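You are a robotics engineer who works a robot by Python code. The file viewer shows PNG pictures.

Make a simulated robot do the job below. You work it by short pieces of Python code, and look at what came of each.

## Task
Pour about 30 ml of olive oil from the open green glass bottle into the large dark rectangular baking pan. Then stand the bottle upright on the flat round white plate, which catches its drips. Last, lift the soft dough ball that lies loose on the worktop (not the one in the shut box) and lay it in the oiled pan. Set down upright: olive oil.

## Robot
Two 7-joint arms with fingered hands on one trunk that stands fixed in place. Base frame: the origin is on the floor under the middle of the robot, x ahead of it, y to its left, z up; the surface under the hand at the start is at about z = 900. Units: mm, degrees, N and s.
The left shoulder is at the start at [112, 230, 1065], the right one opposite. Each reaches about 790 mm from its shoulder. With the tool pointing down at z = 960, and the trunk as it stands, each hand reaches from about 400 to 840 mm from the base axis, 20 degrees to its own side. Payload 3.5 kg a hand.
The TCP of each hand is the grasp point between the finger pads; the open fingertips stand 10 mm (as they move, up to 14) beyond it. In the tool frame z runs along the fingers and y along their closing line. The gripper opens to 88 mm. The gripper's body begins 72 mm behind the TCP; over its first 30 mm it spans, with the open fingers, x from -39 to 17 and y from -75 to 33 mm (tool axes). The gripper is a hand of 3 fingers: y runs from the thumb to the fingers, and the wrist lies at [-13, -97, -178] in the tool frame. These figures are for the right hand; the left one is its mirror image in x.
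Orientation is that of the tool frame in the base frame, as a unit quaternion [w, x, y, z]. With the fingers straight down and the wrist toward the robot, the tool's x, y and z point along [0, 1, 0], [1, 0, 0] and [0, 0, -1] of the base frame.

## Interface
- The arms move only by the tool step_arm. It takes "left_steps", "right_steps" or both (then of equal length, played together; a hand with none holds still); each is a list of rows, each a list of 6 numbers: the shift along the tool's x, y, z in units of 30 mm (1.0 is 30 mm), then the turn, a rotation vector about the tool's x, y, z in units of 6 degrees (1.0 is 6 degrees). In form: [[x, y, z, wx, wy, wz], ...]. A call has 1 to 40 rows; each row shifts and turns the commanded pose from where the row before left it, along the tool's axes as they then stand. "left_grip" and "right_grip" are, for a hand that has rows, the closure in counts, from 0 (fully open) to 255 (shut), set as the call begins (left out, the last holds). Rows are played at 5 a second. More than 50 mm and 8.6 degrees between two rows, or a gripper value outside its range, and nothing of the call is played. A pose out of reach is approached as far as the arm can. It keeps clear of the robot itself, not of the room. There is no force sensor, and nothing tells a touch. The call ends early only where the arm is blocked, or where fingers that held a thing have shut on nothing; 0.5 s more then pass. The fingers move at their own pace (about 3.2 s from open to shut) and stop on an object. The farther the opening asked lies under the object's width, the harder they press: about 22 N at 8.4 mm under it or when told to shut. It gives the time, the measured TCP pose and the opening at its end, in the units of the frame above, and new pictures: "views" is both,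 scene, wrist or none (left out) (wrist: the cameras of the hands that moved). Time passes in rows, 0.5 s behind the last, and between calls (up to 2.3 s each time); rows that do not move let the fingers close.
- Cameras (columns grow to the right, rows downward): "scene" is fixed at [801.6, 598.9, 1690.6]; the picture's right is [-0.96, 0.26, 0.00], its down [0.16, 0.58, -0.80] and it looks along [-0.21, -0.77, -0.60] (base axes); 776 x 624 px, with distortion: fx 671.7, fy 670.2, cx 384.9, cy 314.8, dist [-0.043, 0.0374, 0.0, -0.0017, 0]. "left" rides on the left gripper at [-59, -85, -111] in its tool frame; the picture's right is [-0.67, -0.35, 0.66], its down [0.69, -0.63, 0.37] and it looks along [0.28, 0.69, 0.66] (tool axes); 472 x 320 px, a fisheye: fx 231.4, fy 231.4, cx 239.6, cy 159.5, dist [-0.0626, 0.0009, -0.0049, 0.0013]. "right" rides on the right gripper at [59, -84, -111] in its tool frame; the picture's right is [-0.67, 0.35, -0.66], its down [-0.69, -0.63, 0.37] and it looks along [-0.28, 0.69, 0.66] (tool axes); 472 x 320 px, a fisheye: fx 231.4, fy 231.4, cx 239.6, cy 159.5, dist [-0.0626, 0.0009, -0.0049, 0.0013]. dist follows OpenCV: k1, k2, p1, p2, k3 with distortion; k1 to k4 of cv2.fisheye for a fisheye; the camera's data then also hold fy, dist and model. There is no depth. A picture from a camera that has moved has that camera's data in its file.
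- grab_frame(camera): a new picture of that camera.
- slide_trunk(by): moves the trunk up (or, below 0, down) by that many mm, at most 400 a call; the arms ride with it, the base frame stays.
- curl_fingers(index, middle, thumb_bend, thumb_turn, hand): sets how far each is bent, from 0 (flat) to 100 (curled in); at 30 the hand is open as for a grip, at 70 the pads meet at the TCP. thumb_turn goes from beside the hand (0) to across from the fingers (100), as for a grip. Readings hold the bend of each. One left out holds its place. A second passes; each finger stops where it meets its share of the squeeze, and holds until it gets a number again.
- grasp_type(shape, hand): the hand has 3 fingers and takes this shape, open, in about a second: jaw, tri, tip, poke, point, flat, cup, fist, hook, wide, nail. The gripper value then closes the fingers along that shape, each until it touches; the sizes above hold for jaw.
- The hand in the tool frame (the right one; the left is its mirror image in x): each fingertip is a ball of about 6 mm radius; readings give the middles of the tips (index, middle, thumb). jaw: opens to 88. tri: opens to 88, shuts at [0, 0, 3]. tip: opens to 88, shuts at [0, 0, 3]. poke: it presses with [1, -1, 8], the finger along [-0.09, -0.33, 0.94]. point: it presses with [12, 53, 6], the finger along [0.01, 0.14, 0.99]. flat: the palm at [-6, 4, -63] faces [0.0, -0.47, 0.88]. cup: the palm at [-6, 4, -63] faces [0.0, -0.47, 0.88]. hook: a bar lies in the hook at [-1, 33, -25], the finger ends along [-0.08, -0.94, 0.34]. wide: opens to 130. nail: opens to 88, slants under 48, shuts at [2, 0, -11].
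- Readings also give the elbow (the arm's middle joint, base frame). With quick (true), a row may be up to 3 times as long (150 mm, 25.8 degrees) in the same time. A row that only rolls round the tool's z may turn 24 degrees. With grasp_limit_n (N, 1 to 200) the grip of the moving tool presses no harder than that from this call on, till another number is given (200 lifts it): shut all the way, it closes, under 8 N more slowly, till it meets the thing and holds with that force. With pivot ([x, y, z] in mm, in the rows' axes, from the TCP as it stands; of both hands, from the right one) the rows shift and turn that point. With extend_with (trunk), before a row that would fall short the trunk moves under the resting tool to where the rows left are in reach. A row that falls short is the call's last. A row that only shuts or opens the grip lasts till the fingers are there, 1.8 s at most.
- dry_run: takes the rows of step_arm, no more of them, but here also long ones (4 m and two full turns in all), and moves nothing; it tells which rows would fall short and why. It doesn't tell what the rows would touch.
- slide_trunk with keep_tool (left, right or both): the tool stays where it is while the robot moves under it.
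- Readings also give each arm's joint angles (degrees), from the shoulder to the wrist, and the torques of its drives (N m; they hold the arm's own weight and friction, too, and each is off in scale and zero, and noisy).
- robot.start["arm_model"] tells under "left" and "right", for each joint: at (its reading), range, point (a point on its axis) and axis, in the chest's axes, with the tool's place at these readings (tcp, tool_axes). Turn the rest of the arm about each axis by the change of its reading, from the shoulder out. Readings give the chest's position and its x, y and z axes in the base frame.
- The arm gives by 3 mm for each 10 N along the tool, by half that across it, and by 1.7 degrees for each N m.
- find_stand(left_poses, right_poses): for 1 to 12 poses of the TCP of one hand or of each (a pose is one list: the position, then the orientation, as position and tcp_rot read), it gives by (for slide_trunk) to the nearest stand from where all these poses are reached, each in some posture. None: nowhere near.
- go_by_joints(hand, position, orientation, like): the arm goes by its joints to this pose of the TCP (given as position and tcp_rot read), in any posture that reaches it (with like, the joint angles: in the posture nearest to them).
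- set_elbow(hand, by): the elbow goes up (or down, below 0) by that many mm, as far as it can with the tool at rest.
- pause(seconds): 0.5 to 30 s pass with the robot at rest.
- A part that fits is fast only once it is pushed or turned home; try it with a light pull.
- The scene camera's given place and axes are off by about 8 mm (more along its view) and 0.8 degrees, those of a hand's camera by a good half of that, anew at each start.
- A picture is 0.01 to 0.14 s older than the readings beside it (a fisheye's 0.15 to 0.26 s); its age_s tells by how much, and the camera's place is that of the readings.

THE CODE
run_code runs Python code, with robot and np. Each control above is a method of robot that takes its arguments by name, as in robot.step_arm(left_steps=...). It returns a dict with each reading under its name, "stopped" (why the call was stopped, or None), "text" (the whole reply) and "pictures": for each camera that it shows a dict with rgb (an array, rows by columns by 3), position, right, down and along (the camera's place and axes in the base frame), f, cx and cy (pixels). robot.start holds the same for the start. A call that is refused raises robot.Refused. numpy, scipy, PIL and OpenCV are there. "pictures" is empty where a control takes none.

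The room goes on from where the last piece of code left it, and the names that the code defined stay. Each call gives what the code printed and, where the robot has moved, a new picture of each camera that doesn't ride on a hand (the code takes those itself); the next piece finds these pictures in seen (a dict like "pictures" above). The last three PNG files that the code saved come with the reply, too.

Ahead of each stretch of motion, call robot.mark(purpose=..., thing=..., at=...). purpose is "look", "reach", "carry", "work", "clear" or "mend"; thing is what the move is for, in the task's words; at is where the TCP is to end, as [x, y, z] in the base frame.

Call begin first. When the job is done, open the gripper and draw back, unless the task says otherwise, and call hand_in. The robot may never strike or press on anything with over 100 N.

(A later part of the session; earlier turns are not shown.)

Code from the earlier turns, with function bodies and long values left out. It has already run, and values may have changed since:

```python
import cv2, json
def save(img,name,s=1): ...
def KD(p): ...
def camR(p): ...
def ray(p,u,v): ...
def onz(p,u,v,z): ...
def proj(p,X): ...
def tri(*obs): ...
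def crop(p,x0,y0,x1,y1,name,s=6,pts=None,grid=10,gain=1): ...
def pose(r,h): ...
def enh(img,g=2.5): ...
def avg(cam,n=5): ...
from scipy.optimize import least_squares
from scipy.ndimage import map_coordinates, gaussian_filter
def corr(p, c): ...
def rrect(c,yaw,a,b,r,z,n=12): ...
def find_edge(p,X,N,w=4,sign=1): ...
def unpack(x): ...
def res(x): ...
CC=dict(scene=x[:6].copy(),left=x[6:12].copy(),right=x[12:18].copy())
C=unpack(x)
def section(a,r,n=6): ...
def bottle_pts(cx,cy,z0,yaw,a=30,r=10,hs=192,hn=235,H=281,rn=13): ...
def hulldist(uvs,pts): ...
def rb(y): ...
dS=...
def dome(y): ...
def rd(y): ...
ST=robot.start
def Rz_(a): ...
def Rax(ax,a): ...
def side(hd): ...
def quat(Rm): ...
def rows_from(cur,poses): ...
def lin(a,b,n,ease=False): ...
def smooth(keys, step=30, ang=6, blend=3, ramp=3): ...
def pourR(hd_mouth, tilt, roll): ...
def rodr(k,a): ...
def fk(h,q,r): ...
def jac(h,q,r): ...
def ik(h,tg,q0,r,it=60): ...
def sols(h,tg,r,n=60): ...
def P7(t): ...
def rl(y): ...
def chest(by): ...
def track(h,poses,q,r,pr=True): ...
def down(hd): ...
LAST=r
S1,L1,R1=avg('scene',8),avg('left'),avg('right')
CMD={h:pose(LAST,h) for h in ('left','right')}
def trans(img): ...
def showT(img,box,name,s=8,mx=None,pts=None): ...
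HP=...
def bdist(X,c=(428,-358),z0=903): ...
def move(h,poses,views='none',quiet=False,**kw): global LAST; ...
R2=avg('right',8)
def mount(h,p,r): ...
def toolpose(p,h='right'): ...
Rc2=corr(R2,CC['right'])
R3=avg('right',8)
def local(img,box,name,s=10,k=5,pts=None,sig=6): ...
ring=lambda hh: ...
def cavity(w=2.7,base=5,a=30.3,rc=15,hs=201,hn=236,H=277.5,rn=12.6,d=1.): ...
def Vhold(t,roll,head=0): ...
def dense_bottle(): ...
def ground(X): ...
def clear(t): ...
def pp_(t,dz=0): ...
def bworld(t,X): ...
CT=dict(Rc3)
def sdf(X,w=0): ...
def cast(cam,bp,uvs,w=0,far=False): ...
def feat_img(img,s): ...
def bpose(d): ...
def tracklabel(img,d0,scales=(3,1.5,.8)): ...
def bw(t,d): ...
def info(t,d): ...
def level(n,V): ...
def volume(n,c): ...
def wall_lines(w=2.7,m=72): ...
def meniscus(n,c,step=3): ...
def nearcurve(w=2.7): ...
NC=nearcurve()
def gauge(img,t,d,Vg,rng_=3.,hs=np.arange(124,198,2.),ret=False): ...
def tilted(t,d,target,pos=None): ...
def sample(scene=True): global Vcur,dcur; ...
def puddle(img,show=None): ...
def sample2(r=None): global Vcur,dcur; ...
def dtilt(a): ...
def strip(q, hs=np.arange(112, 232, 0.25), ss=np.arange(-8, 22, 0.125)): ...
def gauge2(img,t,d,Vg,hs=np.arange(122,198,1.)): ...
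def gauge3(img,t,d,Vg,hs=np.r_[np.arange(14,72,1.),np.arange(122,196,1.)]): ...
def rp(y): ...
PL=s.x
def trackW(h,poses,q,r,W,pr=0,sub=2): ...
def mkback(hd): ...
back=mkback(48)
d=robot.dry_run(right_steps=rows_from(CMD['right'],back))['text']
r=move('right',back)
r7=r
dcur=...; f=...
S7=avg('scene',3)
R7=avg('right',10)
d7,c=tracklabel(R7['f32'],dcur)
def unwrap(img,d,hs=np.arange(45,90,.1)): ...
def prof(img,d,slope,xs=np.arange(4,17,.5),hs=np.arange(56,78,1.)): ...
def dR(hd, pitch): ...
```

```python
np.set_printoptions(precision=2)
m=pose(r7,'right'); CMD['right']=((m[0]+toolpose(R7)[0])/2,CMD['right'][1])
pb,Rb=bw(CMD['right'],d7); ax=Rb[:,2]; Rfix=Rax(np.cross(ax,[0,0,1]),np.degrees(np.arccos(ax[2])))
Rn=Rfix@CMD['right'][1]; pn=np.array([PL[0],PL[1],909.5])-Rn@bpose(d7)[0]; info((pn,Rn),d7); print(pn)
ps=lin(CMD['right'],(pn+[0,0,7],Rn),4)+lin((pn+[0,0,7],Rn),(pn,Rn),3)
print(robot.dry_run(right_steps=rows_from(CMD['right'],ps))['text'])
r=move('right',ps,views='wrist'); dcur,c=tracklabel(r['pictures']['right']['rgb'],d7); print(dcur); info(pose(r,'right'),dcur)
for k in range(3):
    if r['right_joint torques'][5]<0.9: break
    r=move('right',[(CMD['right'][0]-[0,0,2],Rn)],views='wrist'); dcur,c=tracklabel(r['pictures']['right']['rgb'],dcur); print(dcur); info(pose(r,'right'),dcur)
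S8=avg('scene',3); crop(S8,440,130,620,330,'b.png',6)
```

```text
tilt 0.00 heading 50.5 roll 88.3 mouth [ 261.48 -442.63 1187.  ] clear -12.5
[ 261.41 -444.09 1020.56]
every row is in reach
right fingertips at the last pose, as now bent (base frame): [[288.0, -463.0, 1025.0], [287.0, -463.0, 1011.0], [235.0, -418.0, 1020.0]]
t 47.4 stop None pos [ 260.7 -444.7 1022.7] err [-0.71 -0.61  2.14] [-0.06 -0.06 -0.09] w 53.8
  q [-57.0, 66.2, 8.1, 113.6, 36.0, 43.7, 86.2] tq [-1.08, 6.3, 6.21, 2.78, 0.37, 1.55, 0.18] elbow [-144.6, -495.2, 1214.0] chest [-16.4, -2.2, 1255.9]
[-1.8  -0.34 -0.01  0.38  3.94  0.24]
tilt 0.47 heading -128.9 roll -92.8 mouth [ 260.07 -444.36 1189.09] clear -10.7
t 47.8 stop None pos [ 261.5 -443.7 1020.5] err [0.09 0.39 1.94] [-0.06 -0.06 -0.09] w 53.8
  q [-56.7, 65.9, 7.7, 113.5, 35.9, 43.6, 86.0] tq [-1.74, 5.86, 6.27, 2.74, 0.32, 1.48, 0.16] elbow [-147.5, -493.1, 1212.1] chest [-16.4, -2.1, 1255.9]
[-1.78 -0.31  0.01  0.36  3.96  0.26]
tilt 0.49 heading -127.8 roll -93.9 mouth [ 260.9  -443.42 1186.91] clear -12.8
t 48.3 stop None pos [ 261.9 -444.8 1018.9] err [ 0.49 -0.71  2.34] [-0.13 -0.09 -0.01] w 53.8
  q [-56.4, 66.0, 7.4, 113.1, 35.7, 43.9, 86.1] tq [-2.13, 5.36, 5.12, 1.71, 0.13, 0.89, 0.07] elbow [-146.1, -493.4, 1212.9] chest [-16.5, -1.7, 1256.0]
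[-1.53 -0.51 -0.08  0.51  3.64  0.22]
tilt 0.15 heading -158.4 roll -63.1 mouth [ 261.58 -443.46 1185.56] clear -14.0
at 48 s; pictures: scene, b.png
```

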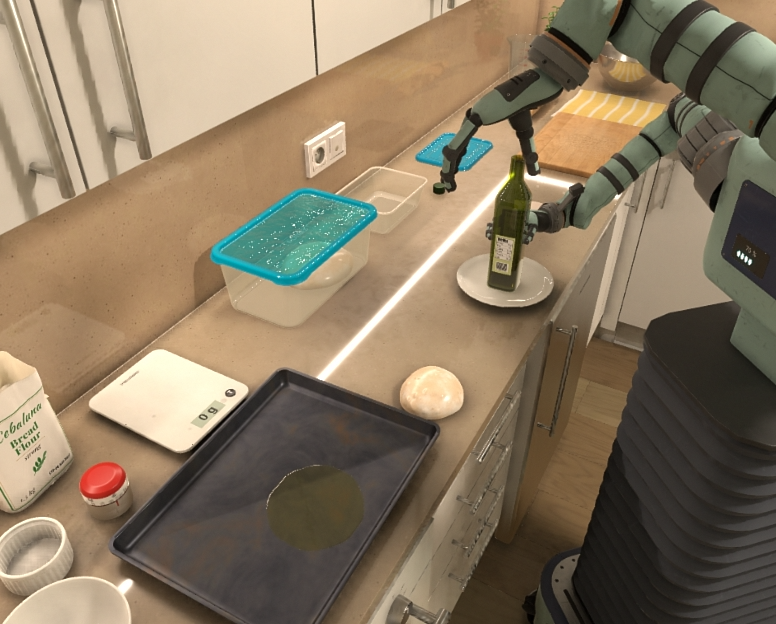

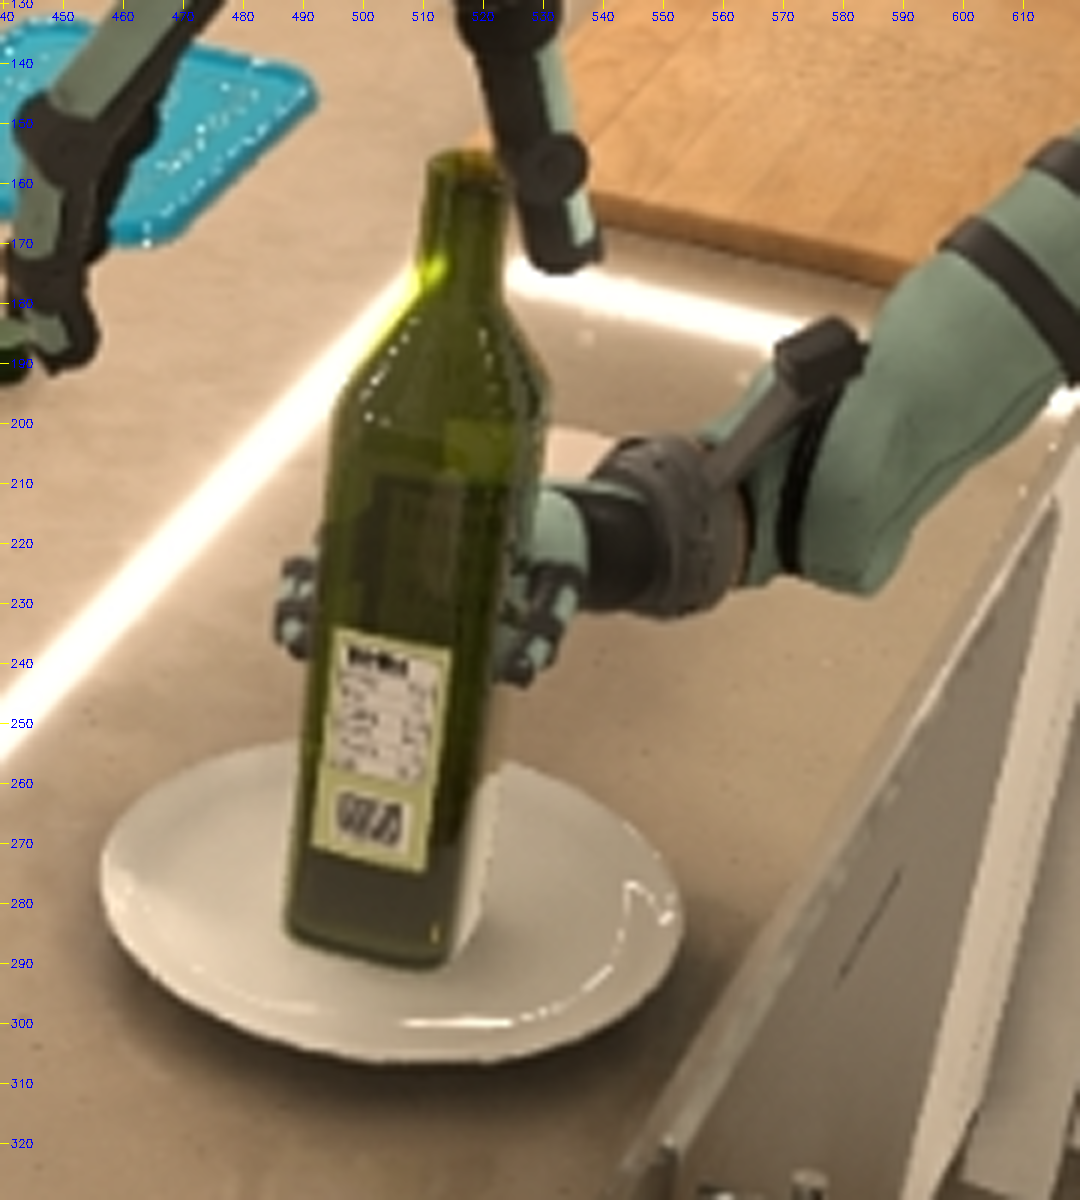

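```python
np.set_printoptions(precision=1)
r8=LAST; cr=CMD['right']
def chest_at(by):
    s=by/200; a=np.radians(np.interp(s,[0,.6,1],[15.9,2.5,2.5])); 
    return {'chest axes':[[np.cos(a),0,-np.sin(a)],[0,1,0],[np.sin(a),0,np.cos(a)]],'chest position':[-29+306*np.sin(a),0,1046+211*s]}
out=(cr[0]-85*side(48)[:,2]+[0,0,25],cr[1])
o=trackW('right',lin(cr,out,5),LAST['right_joint angles'],LAST,[1]*7,pr=4); q=o[-1][1]
print(robot.dry_run(right_steps=rows_from(cr,lin(cr,out,5)))['text'])
for by in range(190,-1,-10):
    o=trackW('right',[out],q,chest_at(by),[1]*7,pr=1 if by%40==0 else 0); q=o[-1][1]
def dL(hd,pitch):
    # left hand: z heading hd pitched down; tool x down/back, fingers (y) on the left
    Rm=Rz_(hd)@np.array([[0,0,1],[0,1,0],[-1,0,0.]]); return Rax(Rm[:,1],pitch)@Rm
print(dL(-90,90))
for hd,pitch,hd2 in [(-125,90,-110),(-115,75,-85),(-105,65,-70)]:
    a=(np.array([511,-172,915.]),dL(hd,pitch)); b=(np.array([725,0,916.]),dL(hd2,pitch)); print(hd,pitch)
    o=trackW('left',lin(pose(ST,'left'),a,8)+lin((a[0]+[0,0,70],a[1]),(b[0]+[0,0,70],b[1]),7)+[b],ST['left_joint angles'],ST,[1]*7,pr=7)
    print(robot.find_stand(left_poses=[P7(a),P7(b)])['text'])
```

```text
True [-58.  68.   8. 111.  34.  47.  88.] [-144. -499. 1221.] [  59. -524. 1020.]
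True [-66.  63.  18. 104.  17.  55. 103.] [-174. -481. 1236.] [  13. -575. 1039.]
every row is in reach
right fingertips at the last pose, as now bent (base frame): [[231.0, -526.0, 1047.0], [230.0, -527.0, 1032.0], [178.0, -482.0, 1042.0]]
True [-66.  53.  32. 109.  -1.  48. 126.] [-206. -449. 1176.] [  13. -575. 1040.]
True [-66.  47.  42. 114. -13.  45. 144.] [-220. -432. 1126.] [  13. -575. 1040.]
True [-66.  41.  53. 117. -20.  48. 154.] [-216. -409. 1093.] [  13. -575. 1039.]
True [-66.  37.  62. 119. -22.  53. 161.] [-206. -391. 1064.] [  13. -575. 1039.]
True [-66.  33.  71. 120. -22.  58. 165.] [-193. -375. 1039.] [  13. -575. 1039.]
[[-0.  1.  0.]
 [ 1.  0. -0.]
 [-0.  0. -1.]]
-125 90
True [ 133.   38.  -64.   85.  126. -123.  114.] [ 370.  249. 1222.] [ 418.  -15. 1326.]
True [103.  15. -62.  85.  84. -95.  84.] [ 412.  175. 1042.] [ 439. -106. 1093.]
True [108.  23. -52.  44.  88. -87.  47.] [ 415.  208. 1084.] [ 638.   45. 1164.]
True [101.  23. -54.  49.  82. -80.  49.] [ 417.  222. 1044.] [ 638.   45. 1094.]
by: -300.0
-115 75
True [ 133.   38.  -64.   85.  126. -122.  116.] [ 370.  252. 1221.] [ 419.  -11. 1327.]
True [100.  19. -61.  89.  81. -88.  96.] [ 415.  202. 1027.] [ 448.  -78. 1084.]
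True [106.  27. -55.  54.  85. -87.  83.] [ 417.  234. 1077.] [ 623.   50. 1155.]
True [ 99.  27. -58.  58.  78. -81.  85.] [ 417.  244. 1039.] [ 623.   50. 1085.]
by: -300.0
-105 65
True [ 133.   39.  -64.   86.  126. -122.  117.] [ 370.  254. 1222.] [ 418.   -9. 1326.]
True [ 98.  22. -62.  94.  76. -84. 111.] [ 415.  219. 1020.] [ 440.  -63. 1071.]
True [104.  31. -58.  63.  79. -87. 108.] [ 416.  254. 1072.] [ 604.   48. 1142.]
True [ 98.  31. -61.  66.  72. -80. 110.] [ 416.  262. 1035.] [ 604.   48. 1072.]
by: -300.0
at 48 s; pictures: scene
```

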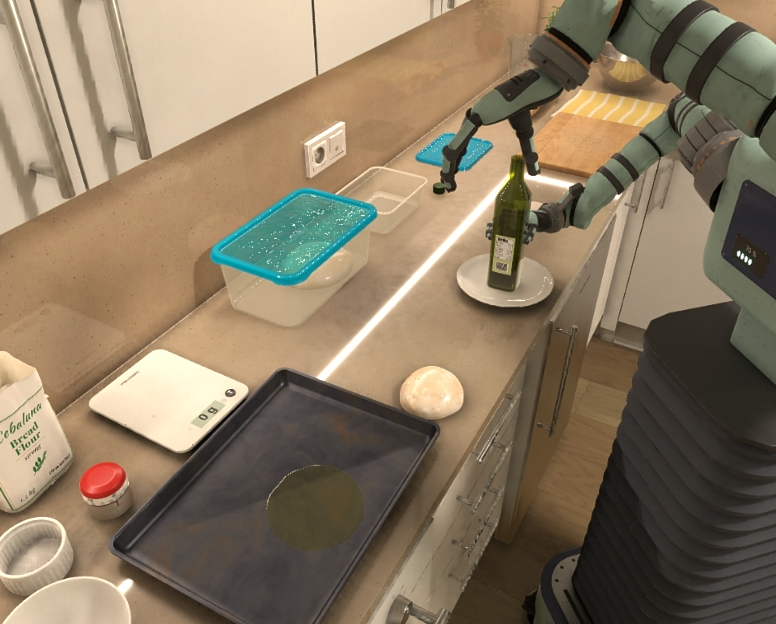

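```python
for pos,hd,rl_ in [((205,-570,1080),60,0),((215,-580,1090),70,0),((210,-590,1100),55,25),((215,-560,1080),75,15)]:
    Rk=side(hd); Rk=Rax(Rk@[0,.6,.8],-rl_)@Rk
    ks=[cr,(cr[0]-60*side(48)[:,2]+[0,0,12],cr[1]),(np.array(pos,float),Rk)]
    pth=smooth(ks,step=22,ang=5,blend=2,ramp=3)
    o=trackW('right',pth,LAST['right_joint angles'],LAST,[1]*7); q=o[-1][1]; print(pos,hd,rl_,q.round(0),o[-1][2][3].round(0),[round(bdist(p+HP@Rm.T,PL[:2],908)) for p,Rm in pth])
    for by in range(190,-1,-10):
        o=trackW('right',[pth[-1]],q,chest_at(by),[1]*7,pr=1 if by%100==0 else 0); q=o[-1][1]
Rc7=corr(R7,CC['right']); Lc1=corr(L1,CC['left'])
d7p=[(170,256),(178,257.2),(185,261.5),(186.5,267),(184.5,276),(179,285),(171,294),(162,297.7),(155,295),(150.5,288),(149,278),(152,268.5),(159,262),(165,257.3)]
d2p=[(160,281.3),(170,283),(179,288),(182,296),(180,308),(175,318),(135.5,317),(133.7,308),(136.5,297.5),(144,290.5),(153,283.3)]
def rd(y):
    D=dome(y); D[:,2]=np.maximum(D[:,2],903.5)
    return np.r_[hulldist(proj(C['S'],D),dS),hulldist(proj(C['L'],D),dLp),hulldist(proj(C['R'],D),dRp),hulldist(proj(Rc7,D),d7p),hulldist(proj(Rc2,D),d2p),(y[7]-2)/.3]
dLp=[(387.5,174),(391,159),(400,149),(414,144),(428,146),(439,155),(444.5,172),(440,188),(429,202),(415,207.7),(402,202.5),(391,188)]
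dRp=[(62,140),(66,128),(75,119),(87,116.7),(97,121),(104,137),(103,152),(96,163),(84,167),(73,163),(65,153)]
s=least_squares(rd,[510,-171,915,52,51,10,35,2]); print(s.x,s.fun); DG=s.x
```

```text
(205, -570, 1080) 60 0 [-63.  80.  12.  82.  10.  86. 105.] [-102. -522. 1270.] [13, 16, 26, 37, 49, 61, 74, 89, 100, 105]
True [-66.  61.  48.  92. -14.  75. 141.] [-163. -480. 1148.] [  32. -676. 1067.]
True [-66.  51.  72.  94. -21.  83. 156.] [-141. -446. 1068.] [  32. -676. 1067.]
(215, -580, 1090) 70 0 [-51.  85.   4.  70.  -1. 100. 107.] [ -67. -533. 1259.] [13, 16, 28, 40, 51, 64, 80, 96, 108, 114]
True [-66.  73.  43.  80. -14.  92. 132.] [-114. -509. 1173.] [  63. -714. 1077.]
True [-66.  61.  70.  83. -24.  99. 148.] [-102. -479. 1083.] [  63. -714. 1077.]
(210, -590, 1100) 55 25 [-65.  73.  27.  84.   5.  76.  95.] [-133. -508. 1261.] [13, 16, 27, 38, 48, 58, 70, 84, 99, 109, 115]
True [-66.  60.  55.  91. -15.  69. 125.] [-166. -477. 1149.] [  29. -683. 1101.]
True [-66.  52.  78.  91. -21.  79. 138.] [-137. -450. 1073.] [  29. -683. 1101.]
(215, -560, 1080) 75 15 [-49.  83.   6.  71.  -8. 101.  94.] [ -68. -532. 1250.] [13, 17, 28, 39, 49, 58, 66, 74, 82, 87, 89]
True [-66.  75.  42.  81. -16.  95. 114.] [-107. -512. 1176.] [  77. -709. 1075.]
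True [-66.  61.  70.  84. -25. 102. 131.] [ -99. -481. 1084.] [  77. -708. 1075.]
[ 510.5 -172.5  903.5   55.8   55.3   10.7   41.8    2.1] [-0.8 -1.  -1.   0.1  0.7 -0.  -1.1 -1.5 -1.2 -0.2 -0.5  0.1  0.8  0.3  0.5  0.9 -0.2 -1.1  0.2  1.7  2.2  0.  -0.5  0.3 -1.1 -1.1 -0.1  0.5  1.6  2.3  2.3
 -0.2  0.   1.   0.7 -0.5 -1.3 -0.4 -0.6  0.4  1.5  1.9  1.4  1.3  0.3  0.2 -0.4 -0.5 -0.4 -1.6 -0.5 -0.2 -1.4 -1.1  0.2  0.3 -0.2  0.5  1.4  1.3 -1.  -0.3
  0.3]
at 48 s; pictures: none, as the robot has not moved
```

```python
Rk=side(62); Rk=Rax(Rk@[0,.6,.8],-20)@Rk
pth=smooth([cr,(cr[0]-60*side(48)[:,2]+[0,0,12],cr[1]),(np.array([210,-570,1090.]),Rk)],step=22,ang=5,blend=2,ramp=3)
d=robot.dry_run(right_steps=rows_from(cr,pth))['text']; print(d); assert d.startswith('every')
robot.mark(purpose="clear",thing="olive oil bottle",at=[210,-570,1090])
r=move('right',[cr],right_grip=0)
assert r['right_grip_width']>80
r=move('right',pth)
S9=avg('scene',3); R9=avg('right',6); crop(S9,440,130,620,330,'b.png',6); save(R9['rgb'],'a.png',3)
```

```text
every row is in reach
right fingertips at the last pose, as now bent (base frame): [[239.0, -579.0, 1104.0], [241.0, -583.0, 1090.0], [179.0, -553.0, 1080.0]]
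t 49.6 stop None pos [ 261.3 -444.1 1017.9] err [-0.1 -0.   1.3] [-0.1  0.1 -0.1] w 86.9
  q [-56.2, 66.0, 7.2, 112.9, 35.6, 43.9, 86.1] tq [-2.98, 5.78, 4.51, 1.76, 0.06, 0.52, -0.03] elbow [-146.1, -493.4, 1212.9] chest [-16.3, -2.4, 1256.0]
t 52.1 stop None pos [ 210.8 -569.3 1091.3] err [0.8 0.7 1.3] [-0.2  0.1  0.1] w 86.9
  q [-60.1, 70.2, 26.1, 83.0, -5.9, 80.4, 102.1] tq [-2.74, 6.39, 5.13, -0.25, 0.37, 0.37, -0.01] elbow [-131.1, -507.3, 1241.3] chest [-16.2, -3.3, 1255.6]
at 52 s; pictures: scene, b.png, a.png
```

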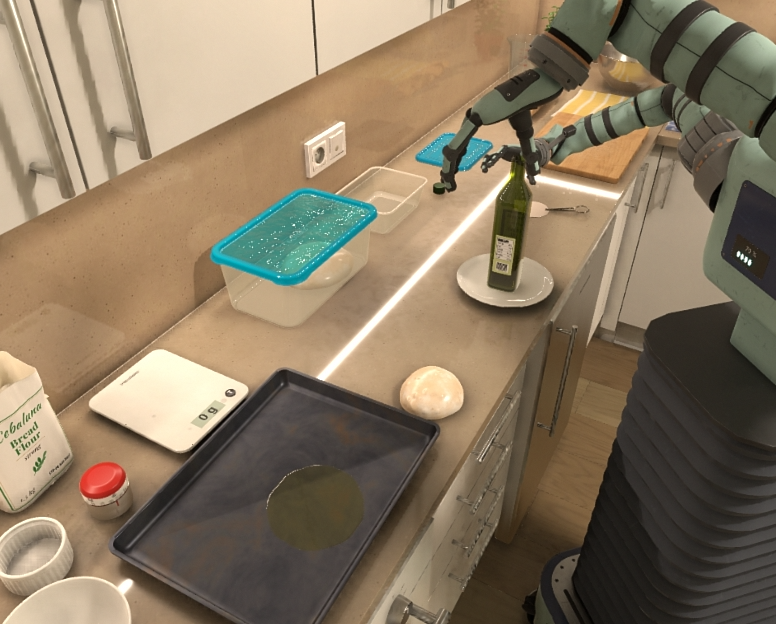

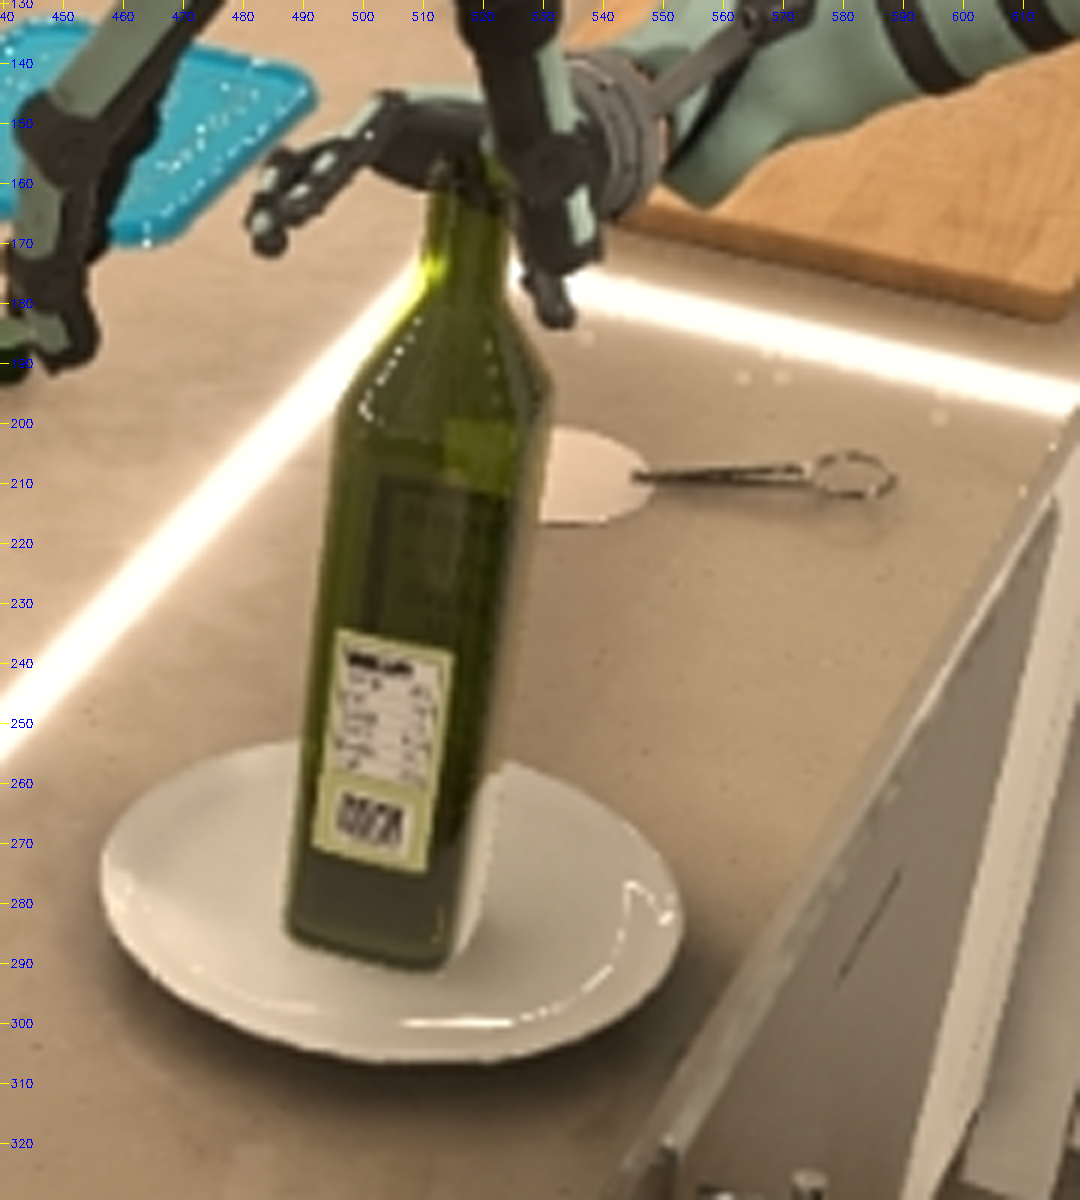

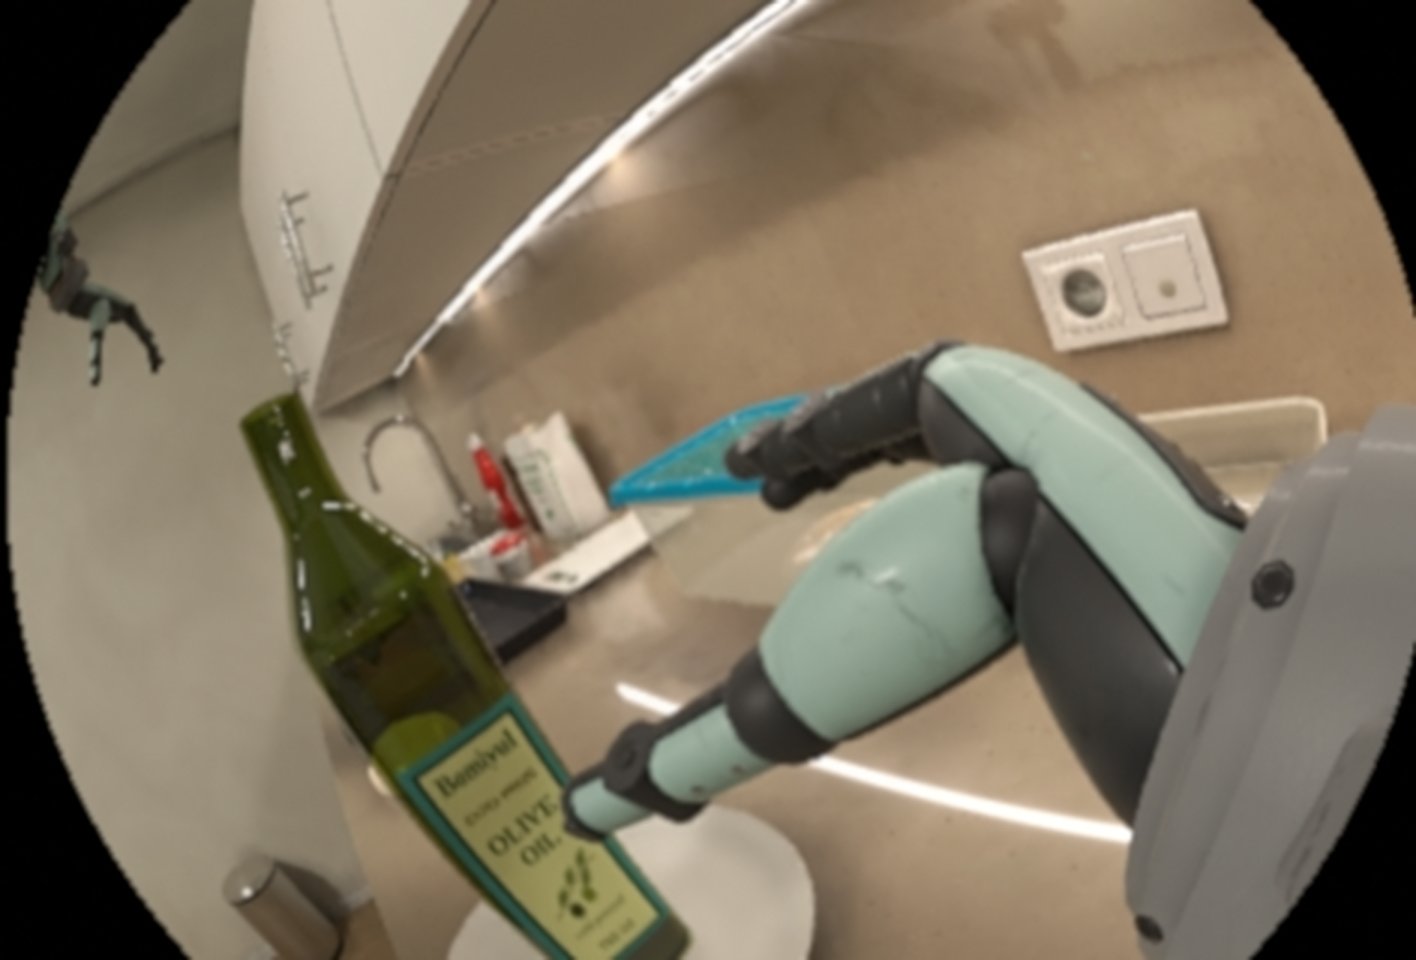

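```python
robot.mark(purpose="reach",thing="dough ball on the worktop",at=[510,-172,915])
r=robot.slide_trunk(by=-200,keep_tool='right'); print(r['stopped'],r['text']); LAST=r; r10=r
CMD={h:pose(LAST,h) for h in ('left','right')}
Rd=down(-38); a=(np.array([510.5,-172.5,915.]),Rd)
for tgt,hd2 in (((735,0),-20),((720,0),-20)):
    b=(np.array([*tgt,918.]),down(hd2))
    ks=[(a[0]+[0,0,90],Rd),a,(a[0]+[0,0,90],Rd),(b[0]+[0,0,80],b[1]),b,(b[0]+[-20,10,100],b[1])]
    print(robot.dry_run(left_steps=rows_from(CMD['left'],ks))['text'])
```

```text
None t: 55.7
left_position: [512.1, -14.6, 1182.3]
left_tcp_rot: [-0.001, 0.707, 0.707, 0.002]
left_grip_width: 87.7
left_shape: jaw
left_bend: [30.0, 30.0, 30.0, 97.0]
left_fingertips: [[-5.1, 49.6, 2.3], [9.4, 49.7, 3.2], [-0.2, -50.4, 0.5]]
left_joint angles: [148.1, 43.5, -82.5, 82.2, 134.0, -111.1, 106.8]
left_joint torques: [8.02, 3.36, 4.25, -2.25, -0.7, -0.05, 0.06]
left_elbow: [319.5, 260.5, 1281.1]
right_position: [209.2, -571.0, 1091.0]
right_tcp_rot: [-0.236, 0.61, 0.482, 0.583]
right_grip_width: 86.9
right_shape: jaw
right_bend: [32.0, 30.0, 30.0, 97.0]
right_fingertips: [[4.7, 47.3, 3.2], [-9.7, 50.6, 4.0], [0.0, -50.6, 1.9]]
right_joint angles: [-66.8, 52.5, 75.6, 92.4, -21.5, 85.4, 137.9]
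right_joint torques: [-7.43, 3.42, 6.5, -0.45, 0.56, 0.1, 0.0]
right_elbow: [-133.1, -452.7, 1074.7]
trunk travel left (down, up): [-131.0, 323.0]
chest position: [54.6, -2.5, 1047.0]
chest axes: [[0.9625, 0.0005, -0.2714], [0.0, 1.0, 0.0019], [0.2714, -0.0018, 0.9625]]
every row is in reach
left fingertips at the last pose, as now bent (base frame): [[759.0, -10.0, 1017.0], [764.0, 2.0, 1016.0], [667.0, 28.0, 1018.0]]
every row is in reach
left fingertips at the last pose, as now bent (base frame): [[744.0, -10.0, 1017.0], [749.0, 2.0, 1016.0], [652.0, 28.0, 1018.0]]
at 56 s; pictures: scene
```

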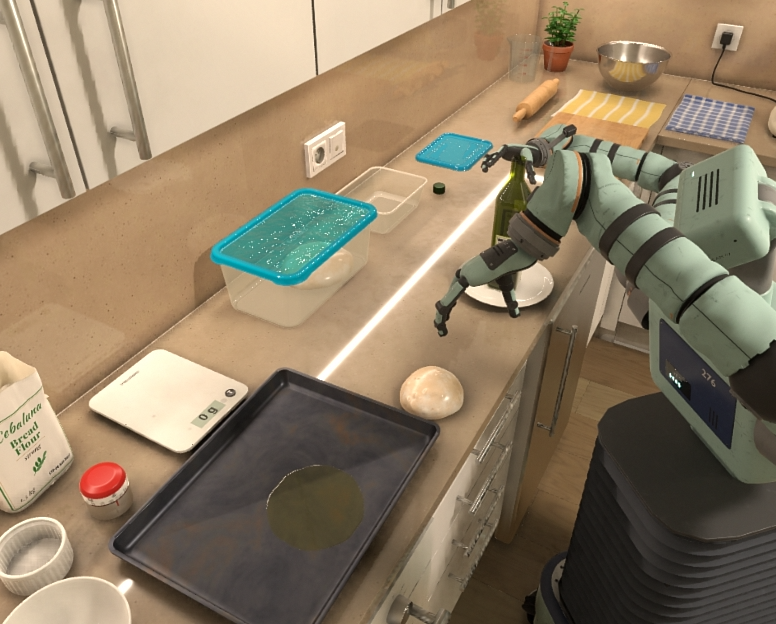

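```python
r=robot.grasp_type(shape='wide',hand='left'); print(r['left_grip_width'],r['left_fingertips'],r['left_position'])
p0=(pose(r,'left')[0]+pose(r10,'left')[0]+pose(ST,'left')[0])/3; CMD['left']=(p0,down(0))
a=(np.array([510.5,-172.5,925.]),Rd)
pth=smooth([CMD['left'],(np.array([510.5,-172.5,1020.]),Rd),a],step=26,ang=5,blend=4,ramp=4)
d=robot.dry_run(left_steps=rows_from(CMD['left'],pth))['text']; print(d); assert d.startswith('every')
robot.mark(purpose="reach",thing="dough ball on the worktop",at=[510,-172,915])
r=move('left',pth); r11=r; print(r['left_fingertips'])
L11=avg('left',4); S11=avg('scene',4); print(toolpose(L11,'left')[0])
D=dome(DG); D=D[(D[:,2]>903)&(D[:,2]<906)]
crop(L11,100,60,400,320,'a.png',4,pts=proj(corr(L11,CC['left']),D),grid=20); crop(S11,370,300,510,450,'b.png',8)
```

```text
119.3 [[-5.3, 67.5, -8.5], [9.3, 70.0, -10.3], [-0.3, -70.4, -11.8]] [513.7, -14.5, 1183.5]
every row is in reach
left fingertips at the last pose, as now bent (base frame): [[560.0, -217.0, 935.0], [571.0, -207.0, 937.0], [455.0, -127.0, 938.0]]
t 61.2 stop None pos [ 509.8 -171.3  927.2] err [-0.7  1.2  2.2] [ 0.3 -0.  -0.1] w 129.4
  q [116.6, 21.8, -77.5, 87.0, 92.0, -77.5, 81.0] tq [10.54, 5.06, 5.84, -0.35, -0.37, 0.0, 0.08] elbow [409.0, 183.4, 1117.1] chest [53.7, -3.5, 1047.1]
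[[-4.7, 69.6, -11.3], [9.0, 71.0, -11.3], [-0.1, -71.2, -12.9]]
[ 510.1 -171.3  926.2]
at 61 s; pictures: scene, a.png, b.png
```

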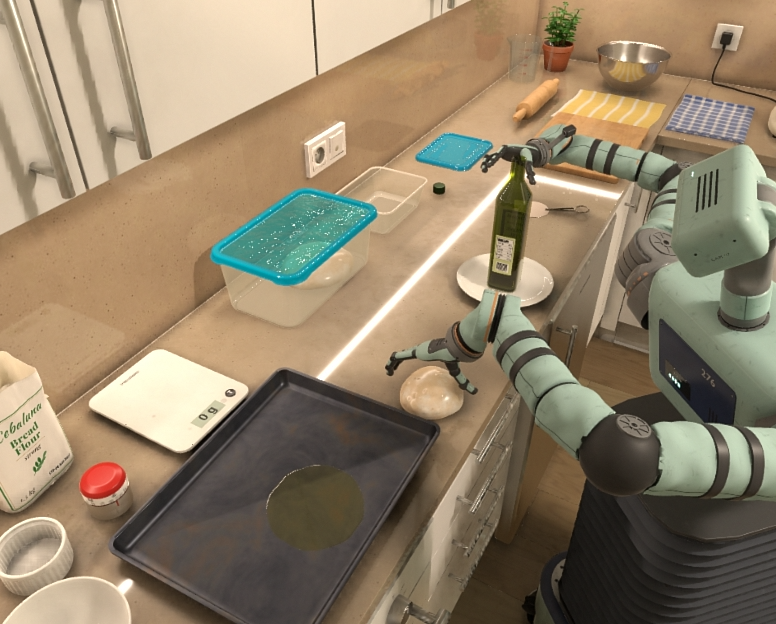

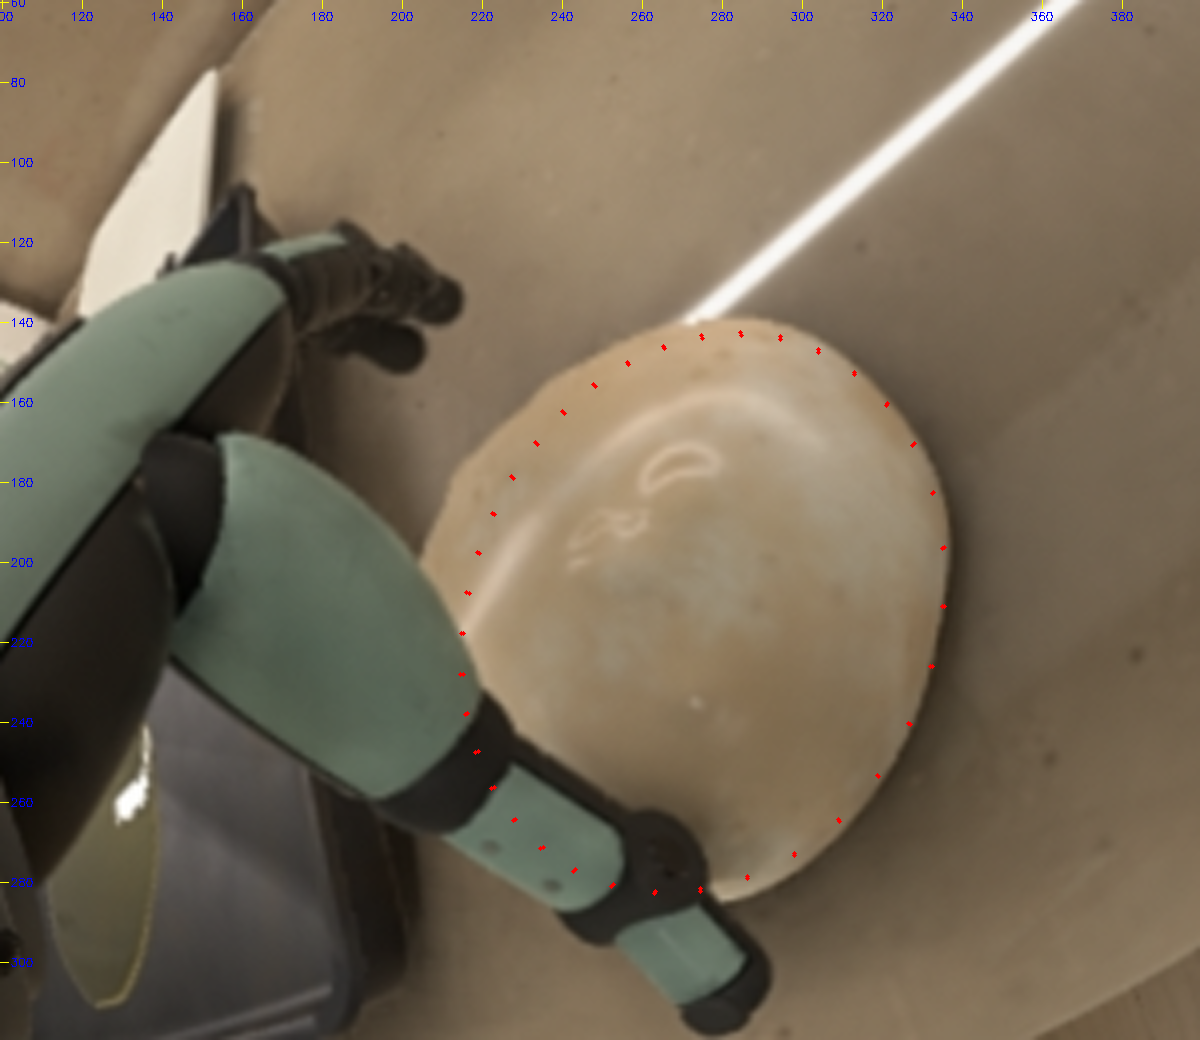

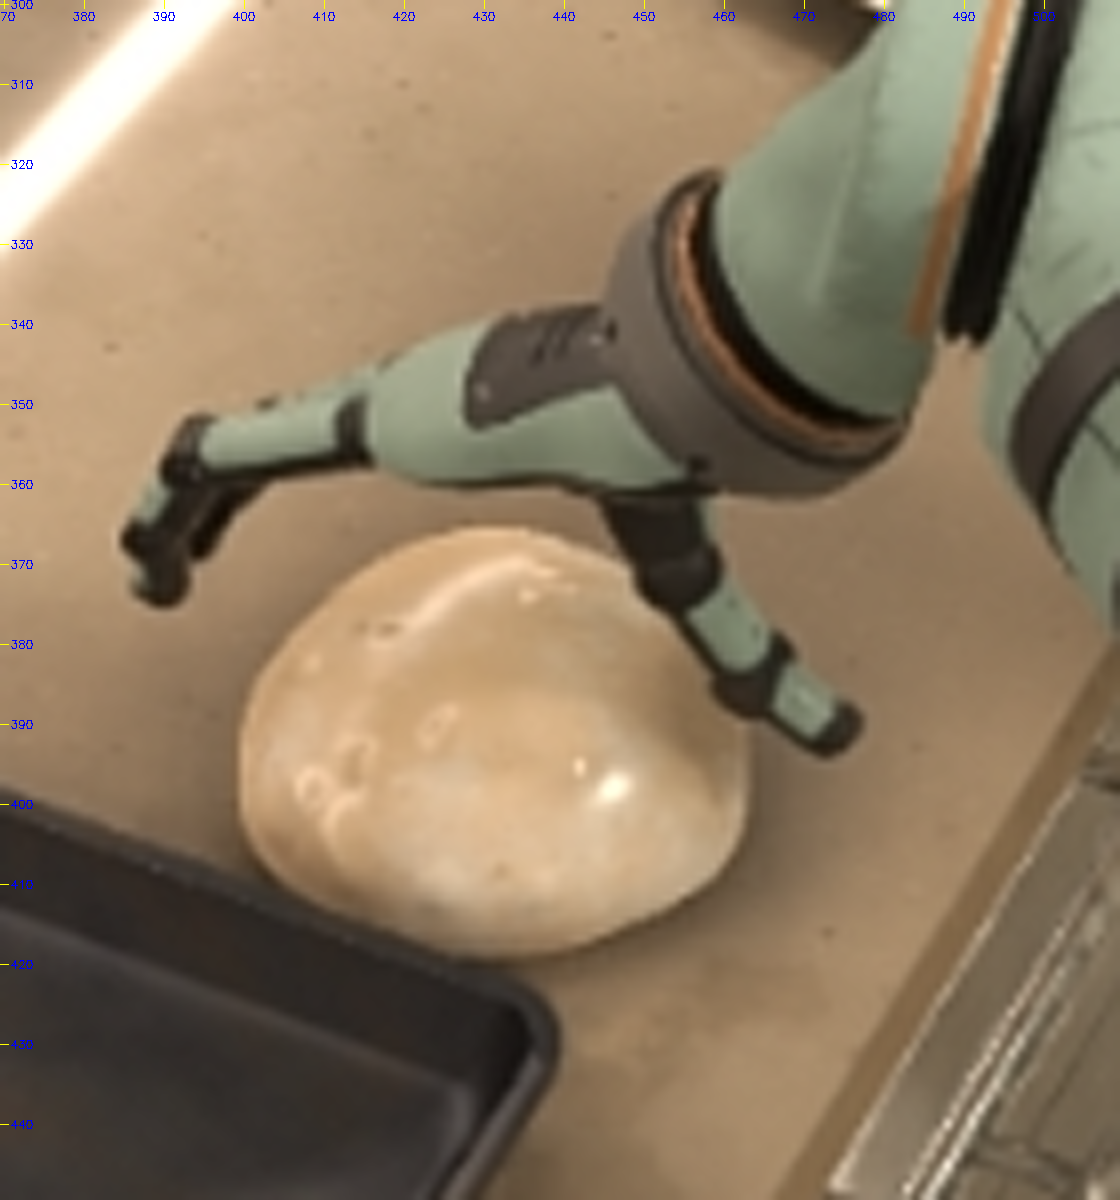

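```python
Lc=corr(L11,CC['left'])
for s_,l_ in [((484.2,392.6),(383.5,223.3)),((475,390),(362,249)),((473,416),(296,317.8))]:
    print(tri((C['S'],*s_),(Lc,*l_)),tri((C['S'],*s_),(L11,*l_)))
p,Rm=pose(r11,'left'); print(proj(C['S'],p+np.array(r11['left_fingertips'])@Rm.T),proj(Lc,p+np.array(r11['left_fingertips'])@Rm.T))
```

```text
(array([ 418.4, -178.2,  882.7]), [7.8, 7.8]) (array([ 419.9, -174.8,  886.1]), [7.6, 7.6])
(array([ 432.9, -164.5,  901. ]), [1.5, 1.5]) (array([ 434.1, -161.8,  903.7]), [1.6, 1.6])
(array([ 458.4, -107.4,  901.3]), [2.1, 2.1]) (array([ 458.8, -106.6,  902.1]), [2.1, 2.1])
[[394.8 367.9]
 [391.  372.7]
 [474.1 390.2]] [[210.1 135.5]
 [199.8 146. ]
 [279.5 302.4]]
at 61 s; pictures: none, as the robot has not moved
```

```python
CMD['left']=(np.array([510,-171.3,926.6]),Rd)
a=(np.array([510.3,-172.3,914.]),Rd)
r=move('left',lin(CMD['left'],a,2))
r=move('left',[a]*3,left_grip=145,grasp_limit_n=12); print(r['left_fingertips'],r['left_bend'])
L12=avg('left',2); S12=avg('scene',2)
crop(L12,100,60,400,320,'a.png',4,grid=20); crop(S12,370,300,510,450,'b.png',8)
```

```text
t 61.8 stop None pos [ 509.4 -172.9  915.1] err [-0.9 -0.6  1.1] [ 0.3 -0.  -0.1] w 129.4
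  q [115.5, 21.2, -78.2, 87.0, 90.2, -76.6, 81.4] tq [10.41, 5.36, 5.94, -0.19, -0.5, 0.03, 0.08] elbow [409.3, 184.9, 1110.5] chest [53.8, -3.6, 1047.0]
t 64.3 stop None pos [ 508.2 -173.   916. ] err [-2.1 -0.7  2. ] [ 0.3  0.4 -0.1] w 63.7
  q [115.6, 21.2, -78.1, 86.8, 90.8, -76.8, 81.2] tq [9.82, 4.05, 4.62, -0.45, -0.67, -0.03, 0.07] elbow [407.3, 181.0, 1110.4] chest [52.2, -1.9, 1046.2]
[[-5.6, 28.8, 2.3], [9.6, 32.4, 3.2], [0.5, -42.3, 3.1]] [49.0, 46.0, 35.0, 98.0]
at 64 s; pictures: scene, a.png, b.png
```

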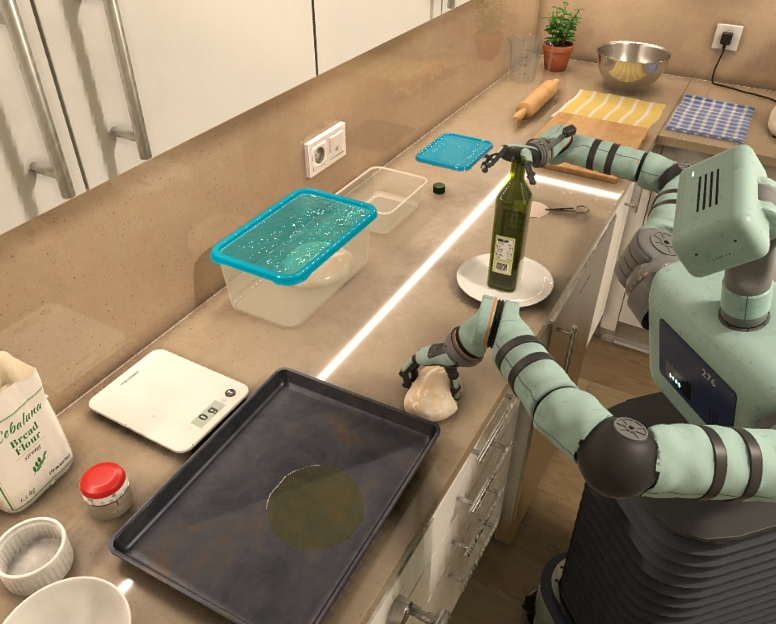

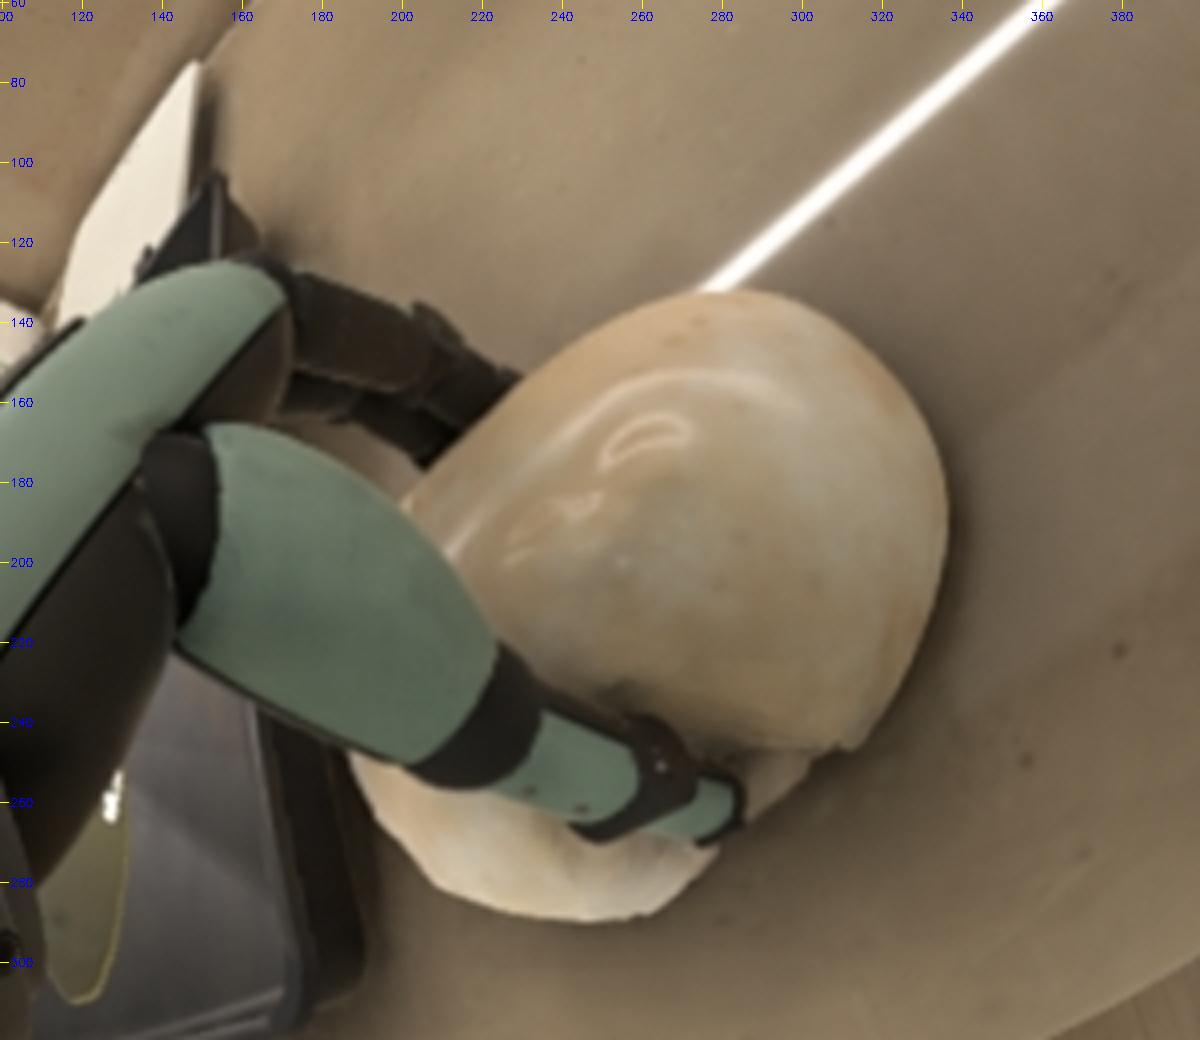

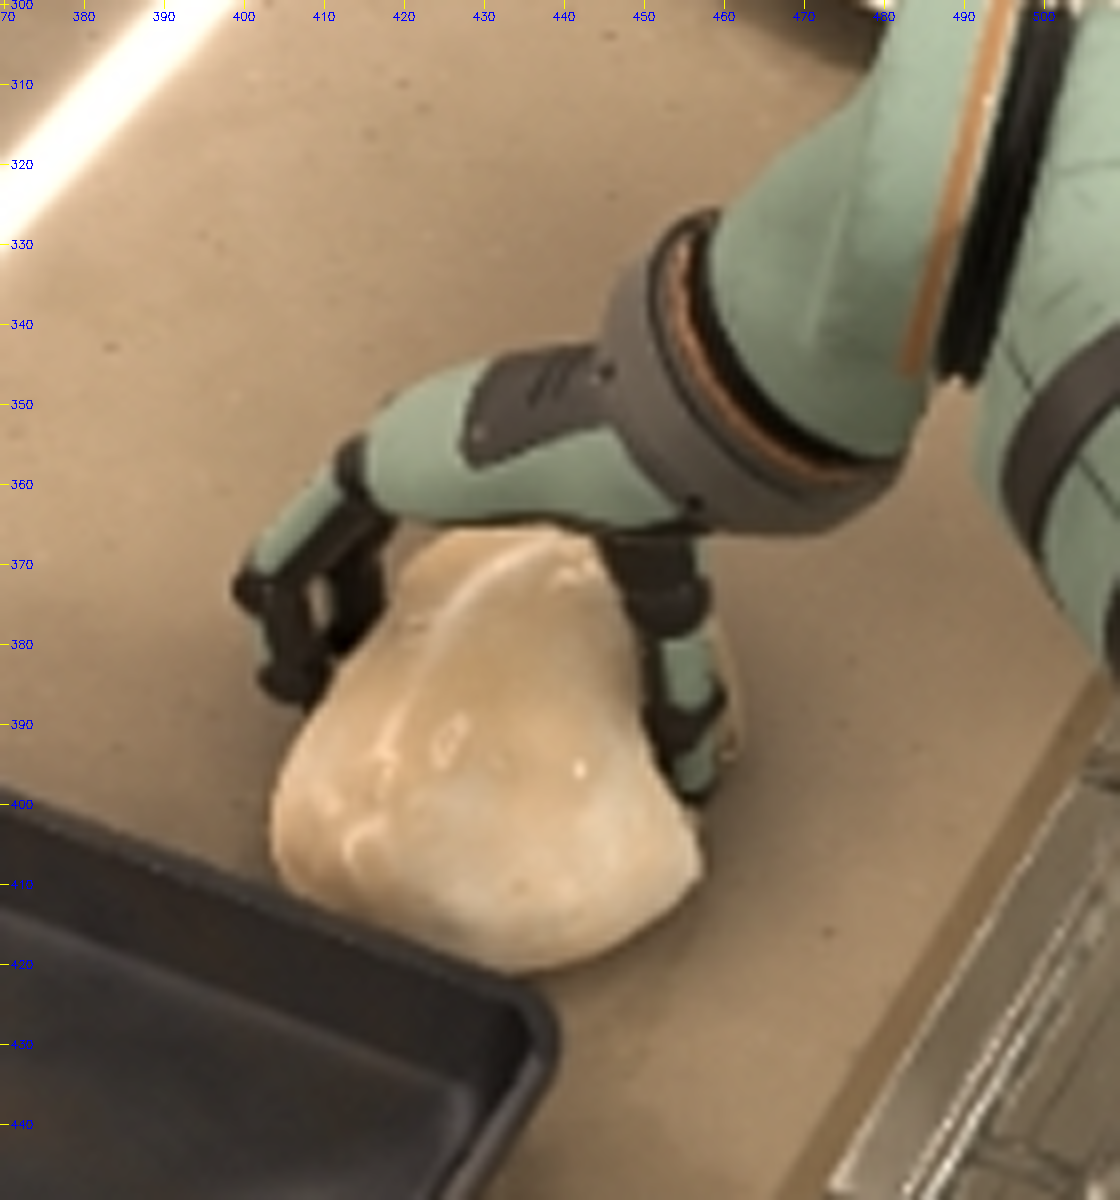

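```python
Rb_=down(-20); bxy=np.array([738,-2.])
lift=lin(a,(a[0]+[0,0,60],Rd),6,True)
over=smooth([lift[-1],(a[0]+[35,28,80],down(-36)),(np.array([700,-30,985.]),down(-22)),(np.array([*bxy,940.]),Rb_)],step=24,ang=5,blend=2,ramp=3)
d=robot.dry_run(left_steps=rows_from(CMD['left'],lift+over+[(np.array([*bxy,918.]),Rb_)]))['text']; print(d); assert d.startswith('every')
robot.mark(purpose="carry",thing="dough ball into the oiled pan",at=[738,-2,919])
r=move('left',lift,left_grip=172,grasp_limit_n=12,views='both'); print(r['left_fingertips'])
s=r['pictures']['scene']; before=S12['f32'][406:416,424:442].mean((0,1)); after=s['rgb'][406:416,424:442].mean((0,1)); print(before,after)
if after[0]<.85*before[0]:
    r=move('left',over,views='both'); print(r['left_fingertips'])
    crop(r['pictures']['scene'],240,400,400,570,'c.png',7)
crop(s,370,270,510,450,'b.png',6); crop(r['pictures']['left'],100,60,400,320,'a.png',3,grid=20)
```

```text
every row is in reach
left fingertips at the last pose, as now bent (base frame): [[762.0, -15.0, 914.0], [770.0, -4.0, 914.0], [699.0, 13.0, 914.0]]
t 66.2 stop None pos [ 510.7 -171.2  974.9] err [0.4 1.1 0.9] [ 0.3  0.1 -0.1] w 41.4
  q [120.9, 22.7, -74.5, 84.4, 98.7, -81.0, 78.5] tq [11.18, 5.37, 6.36, -0.69, -0.8, 0.19, 0.12] elbow [401.2, 185.4, 1144.1] chest [54.6, -2.6, 1045.3]
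[[-4.7, 19.9, 2.3], [9.3, 23.6, 3.5], [-0.1, -34.0, 2.1]]
[203.  173.8 138.9] [166.7 135.6 101.5]
t 70.4 stop None pos [737.8  -1.1 940. ] err [-0.2  0.9  0. ] [-0.  -0.2 -0. ] w 42.4
  q [109.7, 24.8, -69.9, 42.8, 96.4, -73.0, 44.6] tq [14.01, 5.27, 4.81, 0.34, -0.27, 0.32, 0.07] elbow [416.4, 212.7, 1086.0] chest [55.2, -2.9, 1047.5]
[[-4.7, 19.9, 2.3], [9.4, 22.1, 3.5], [0.3, -35.4, 2.1]]
at 70 s; pictures: scene, c.png, b.png, a.png
```

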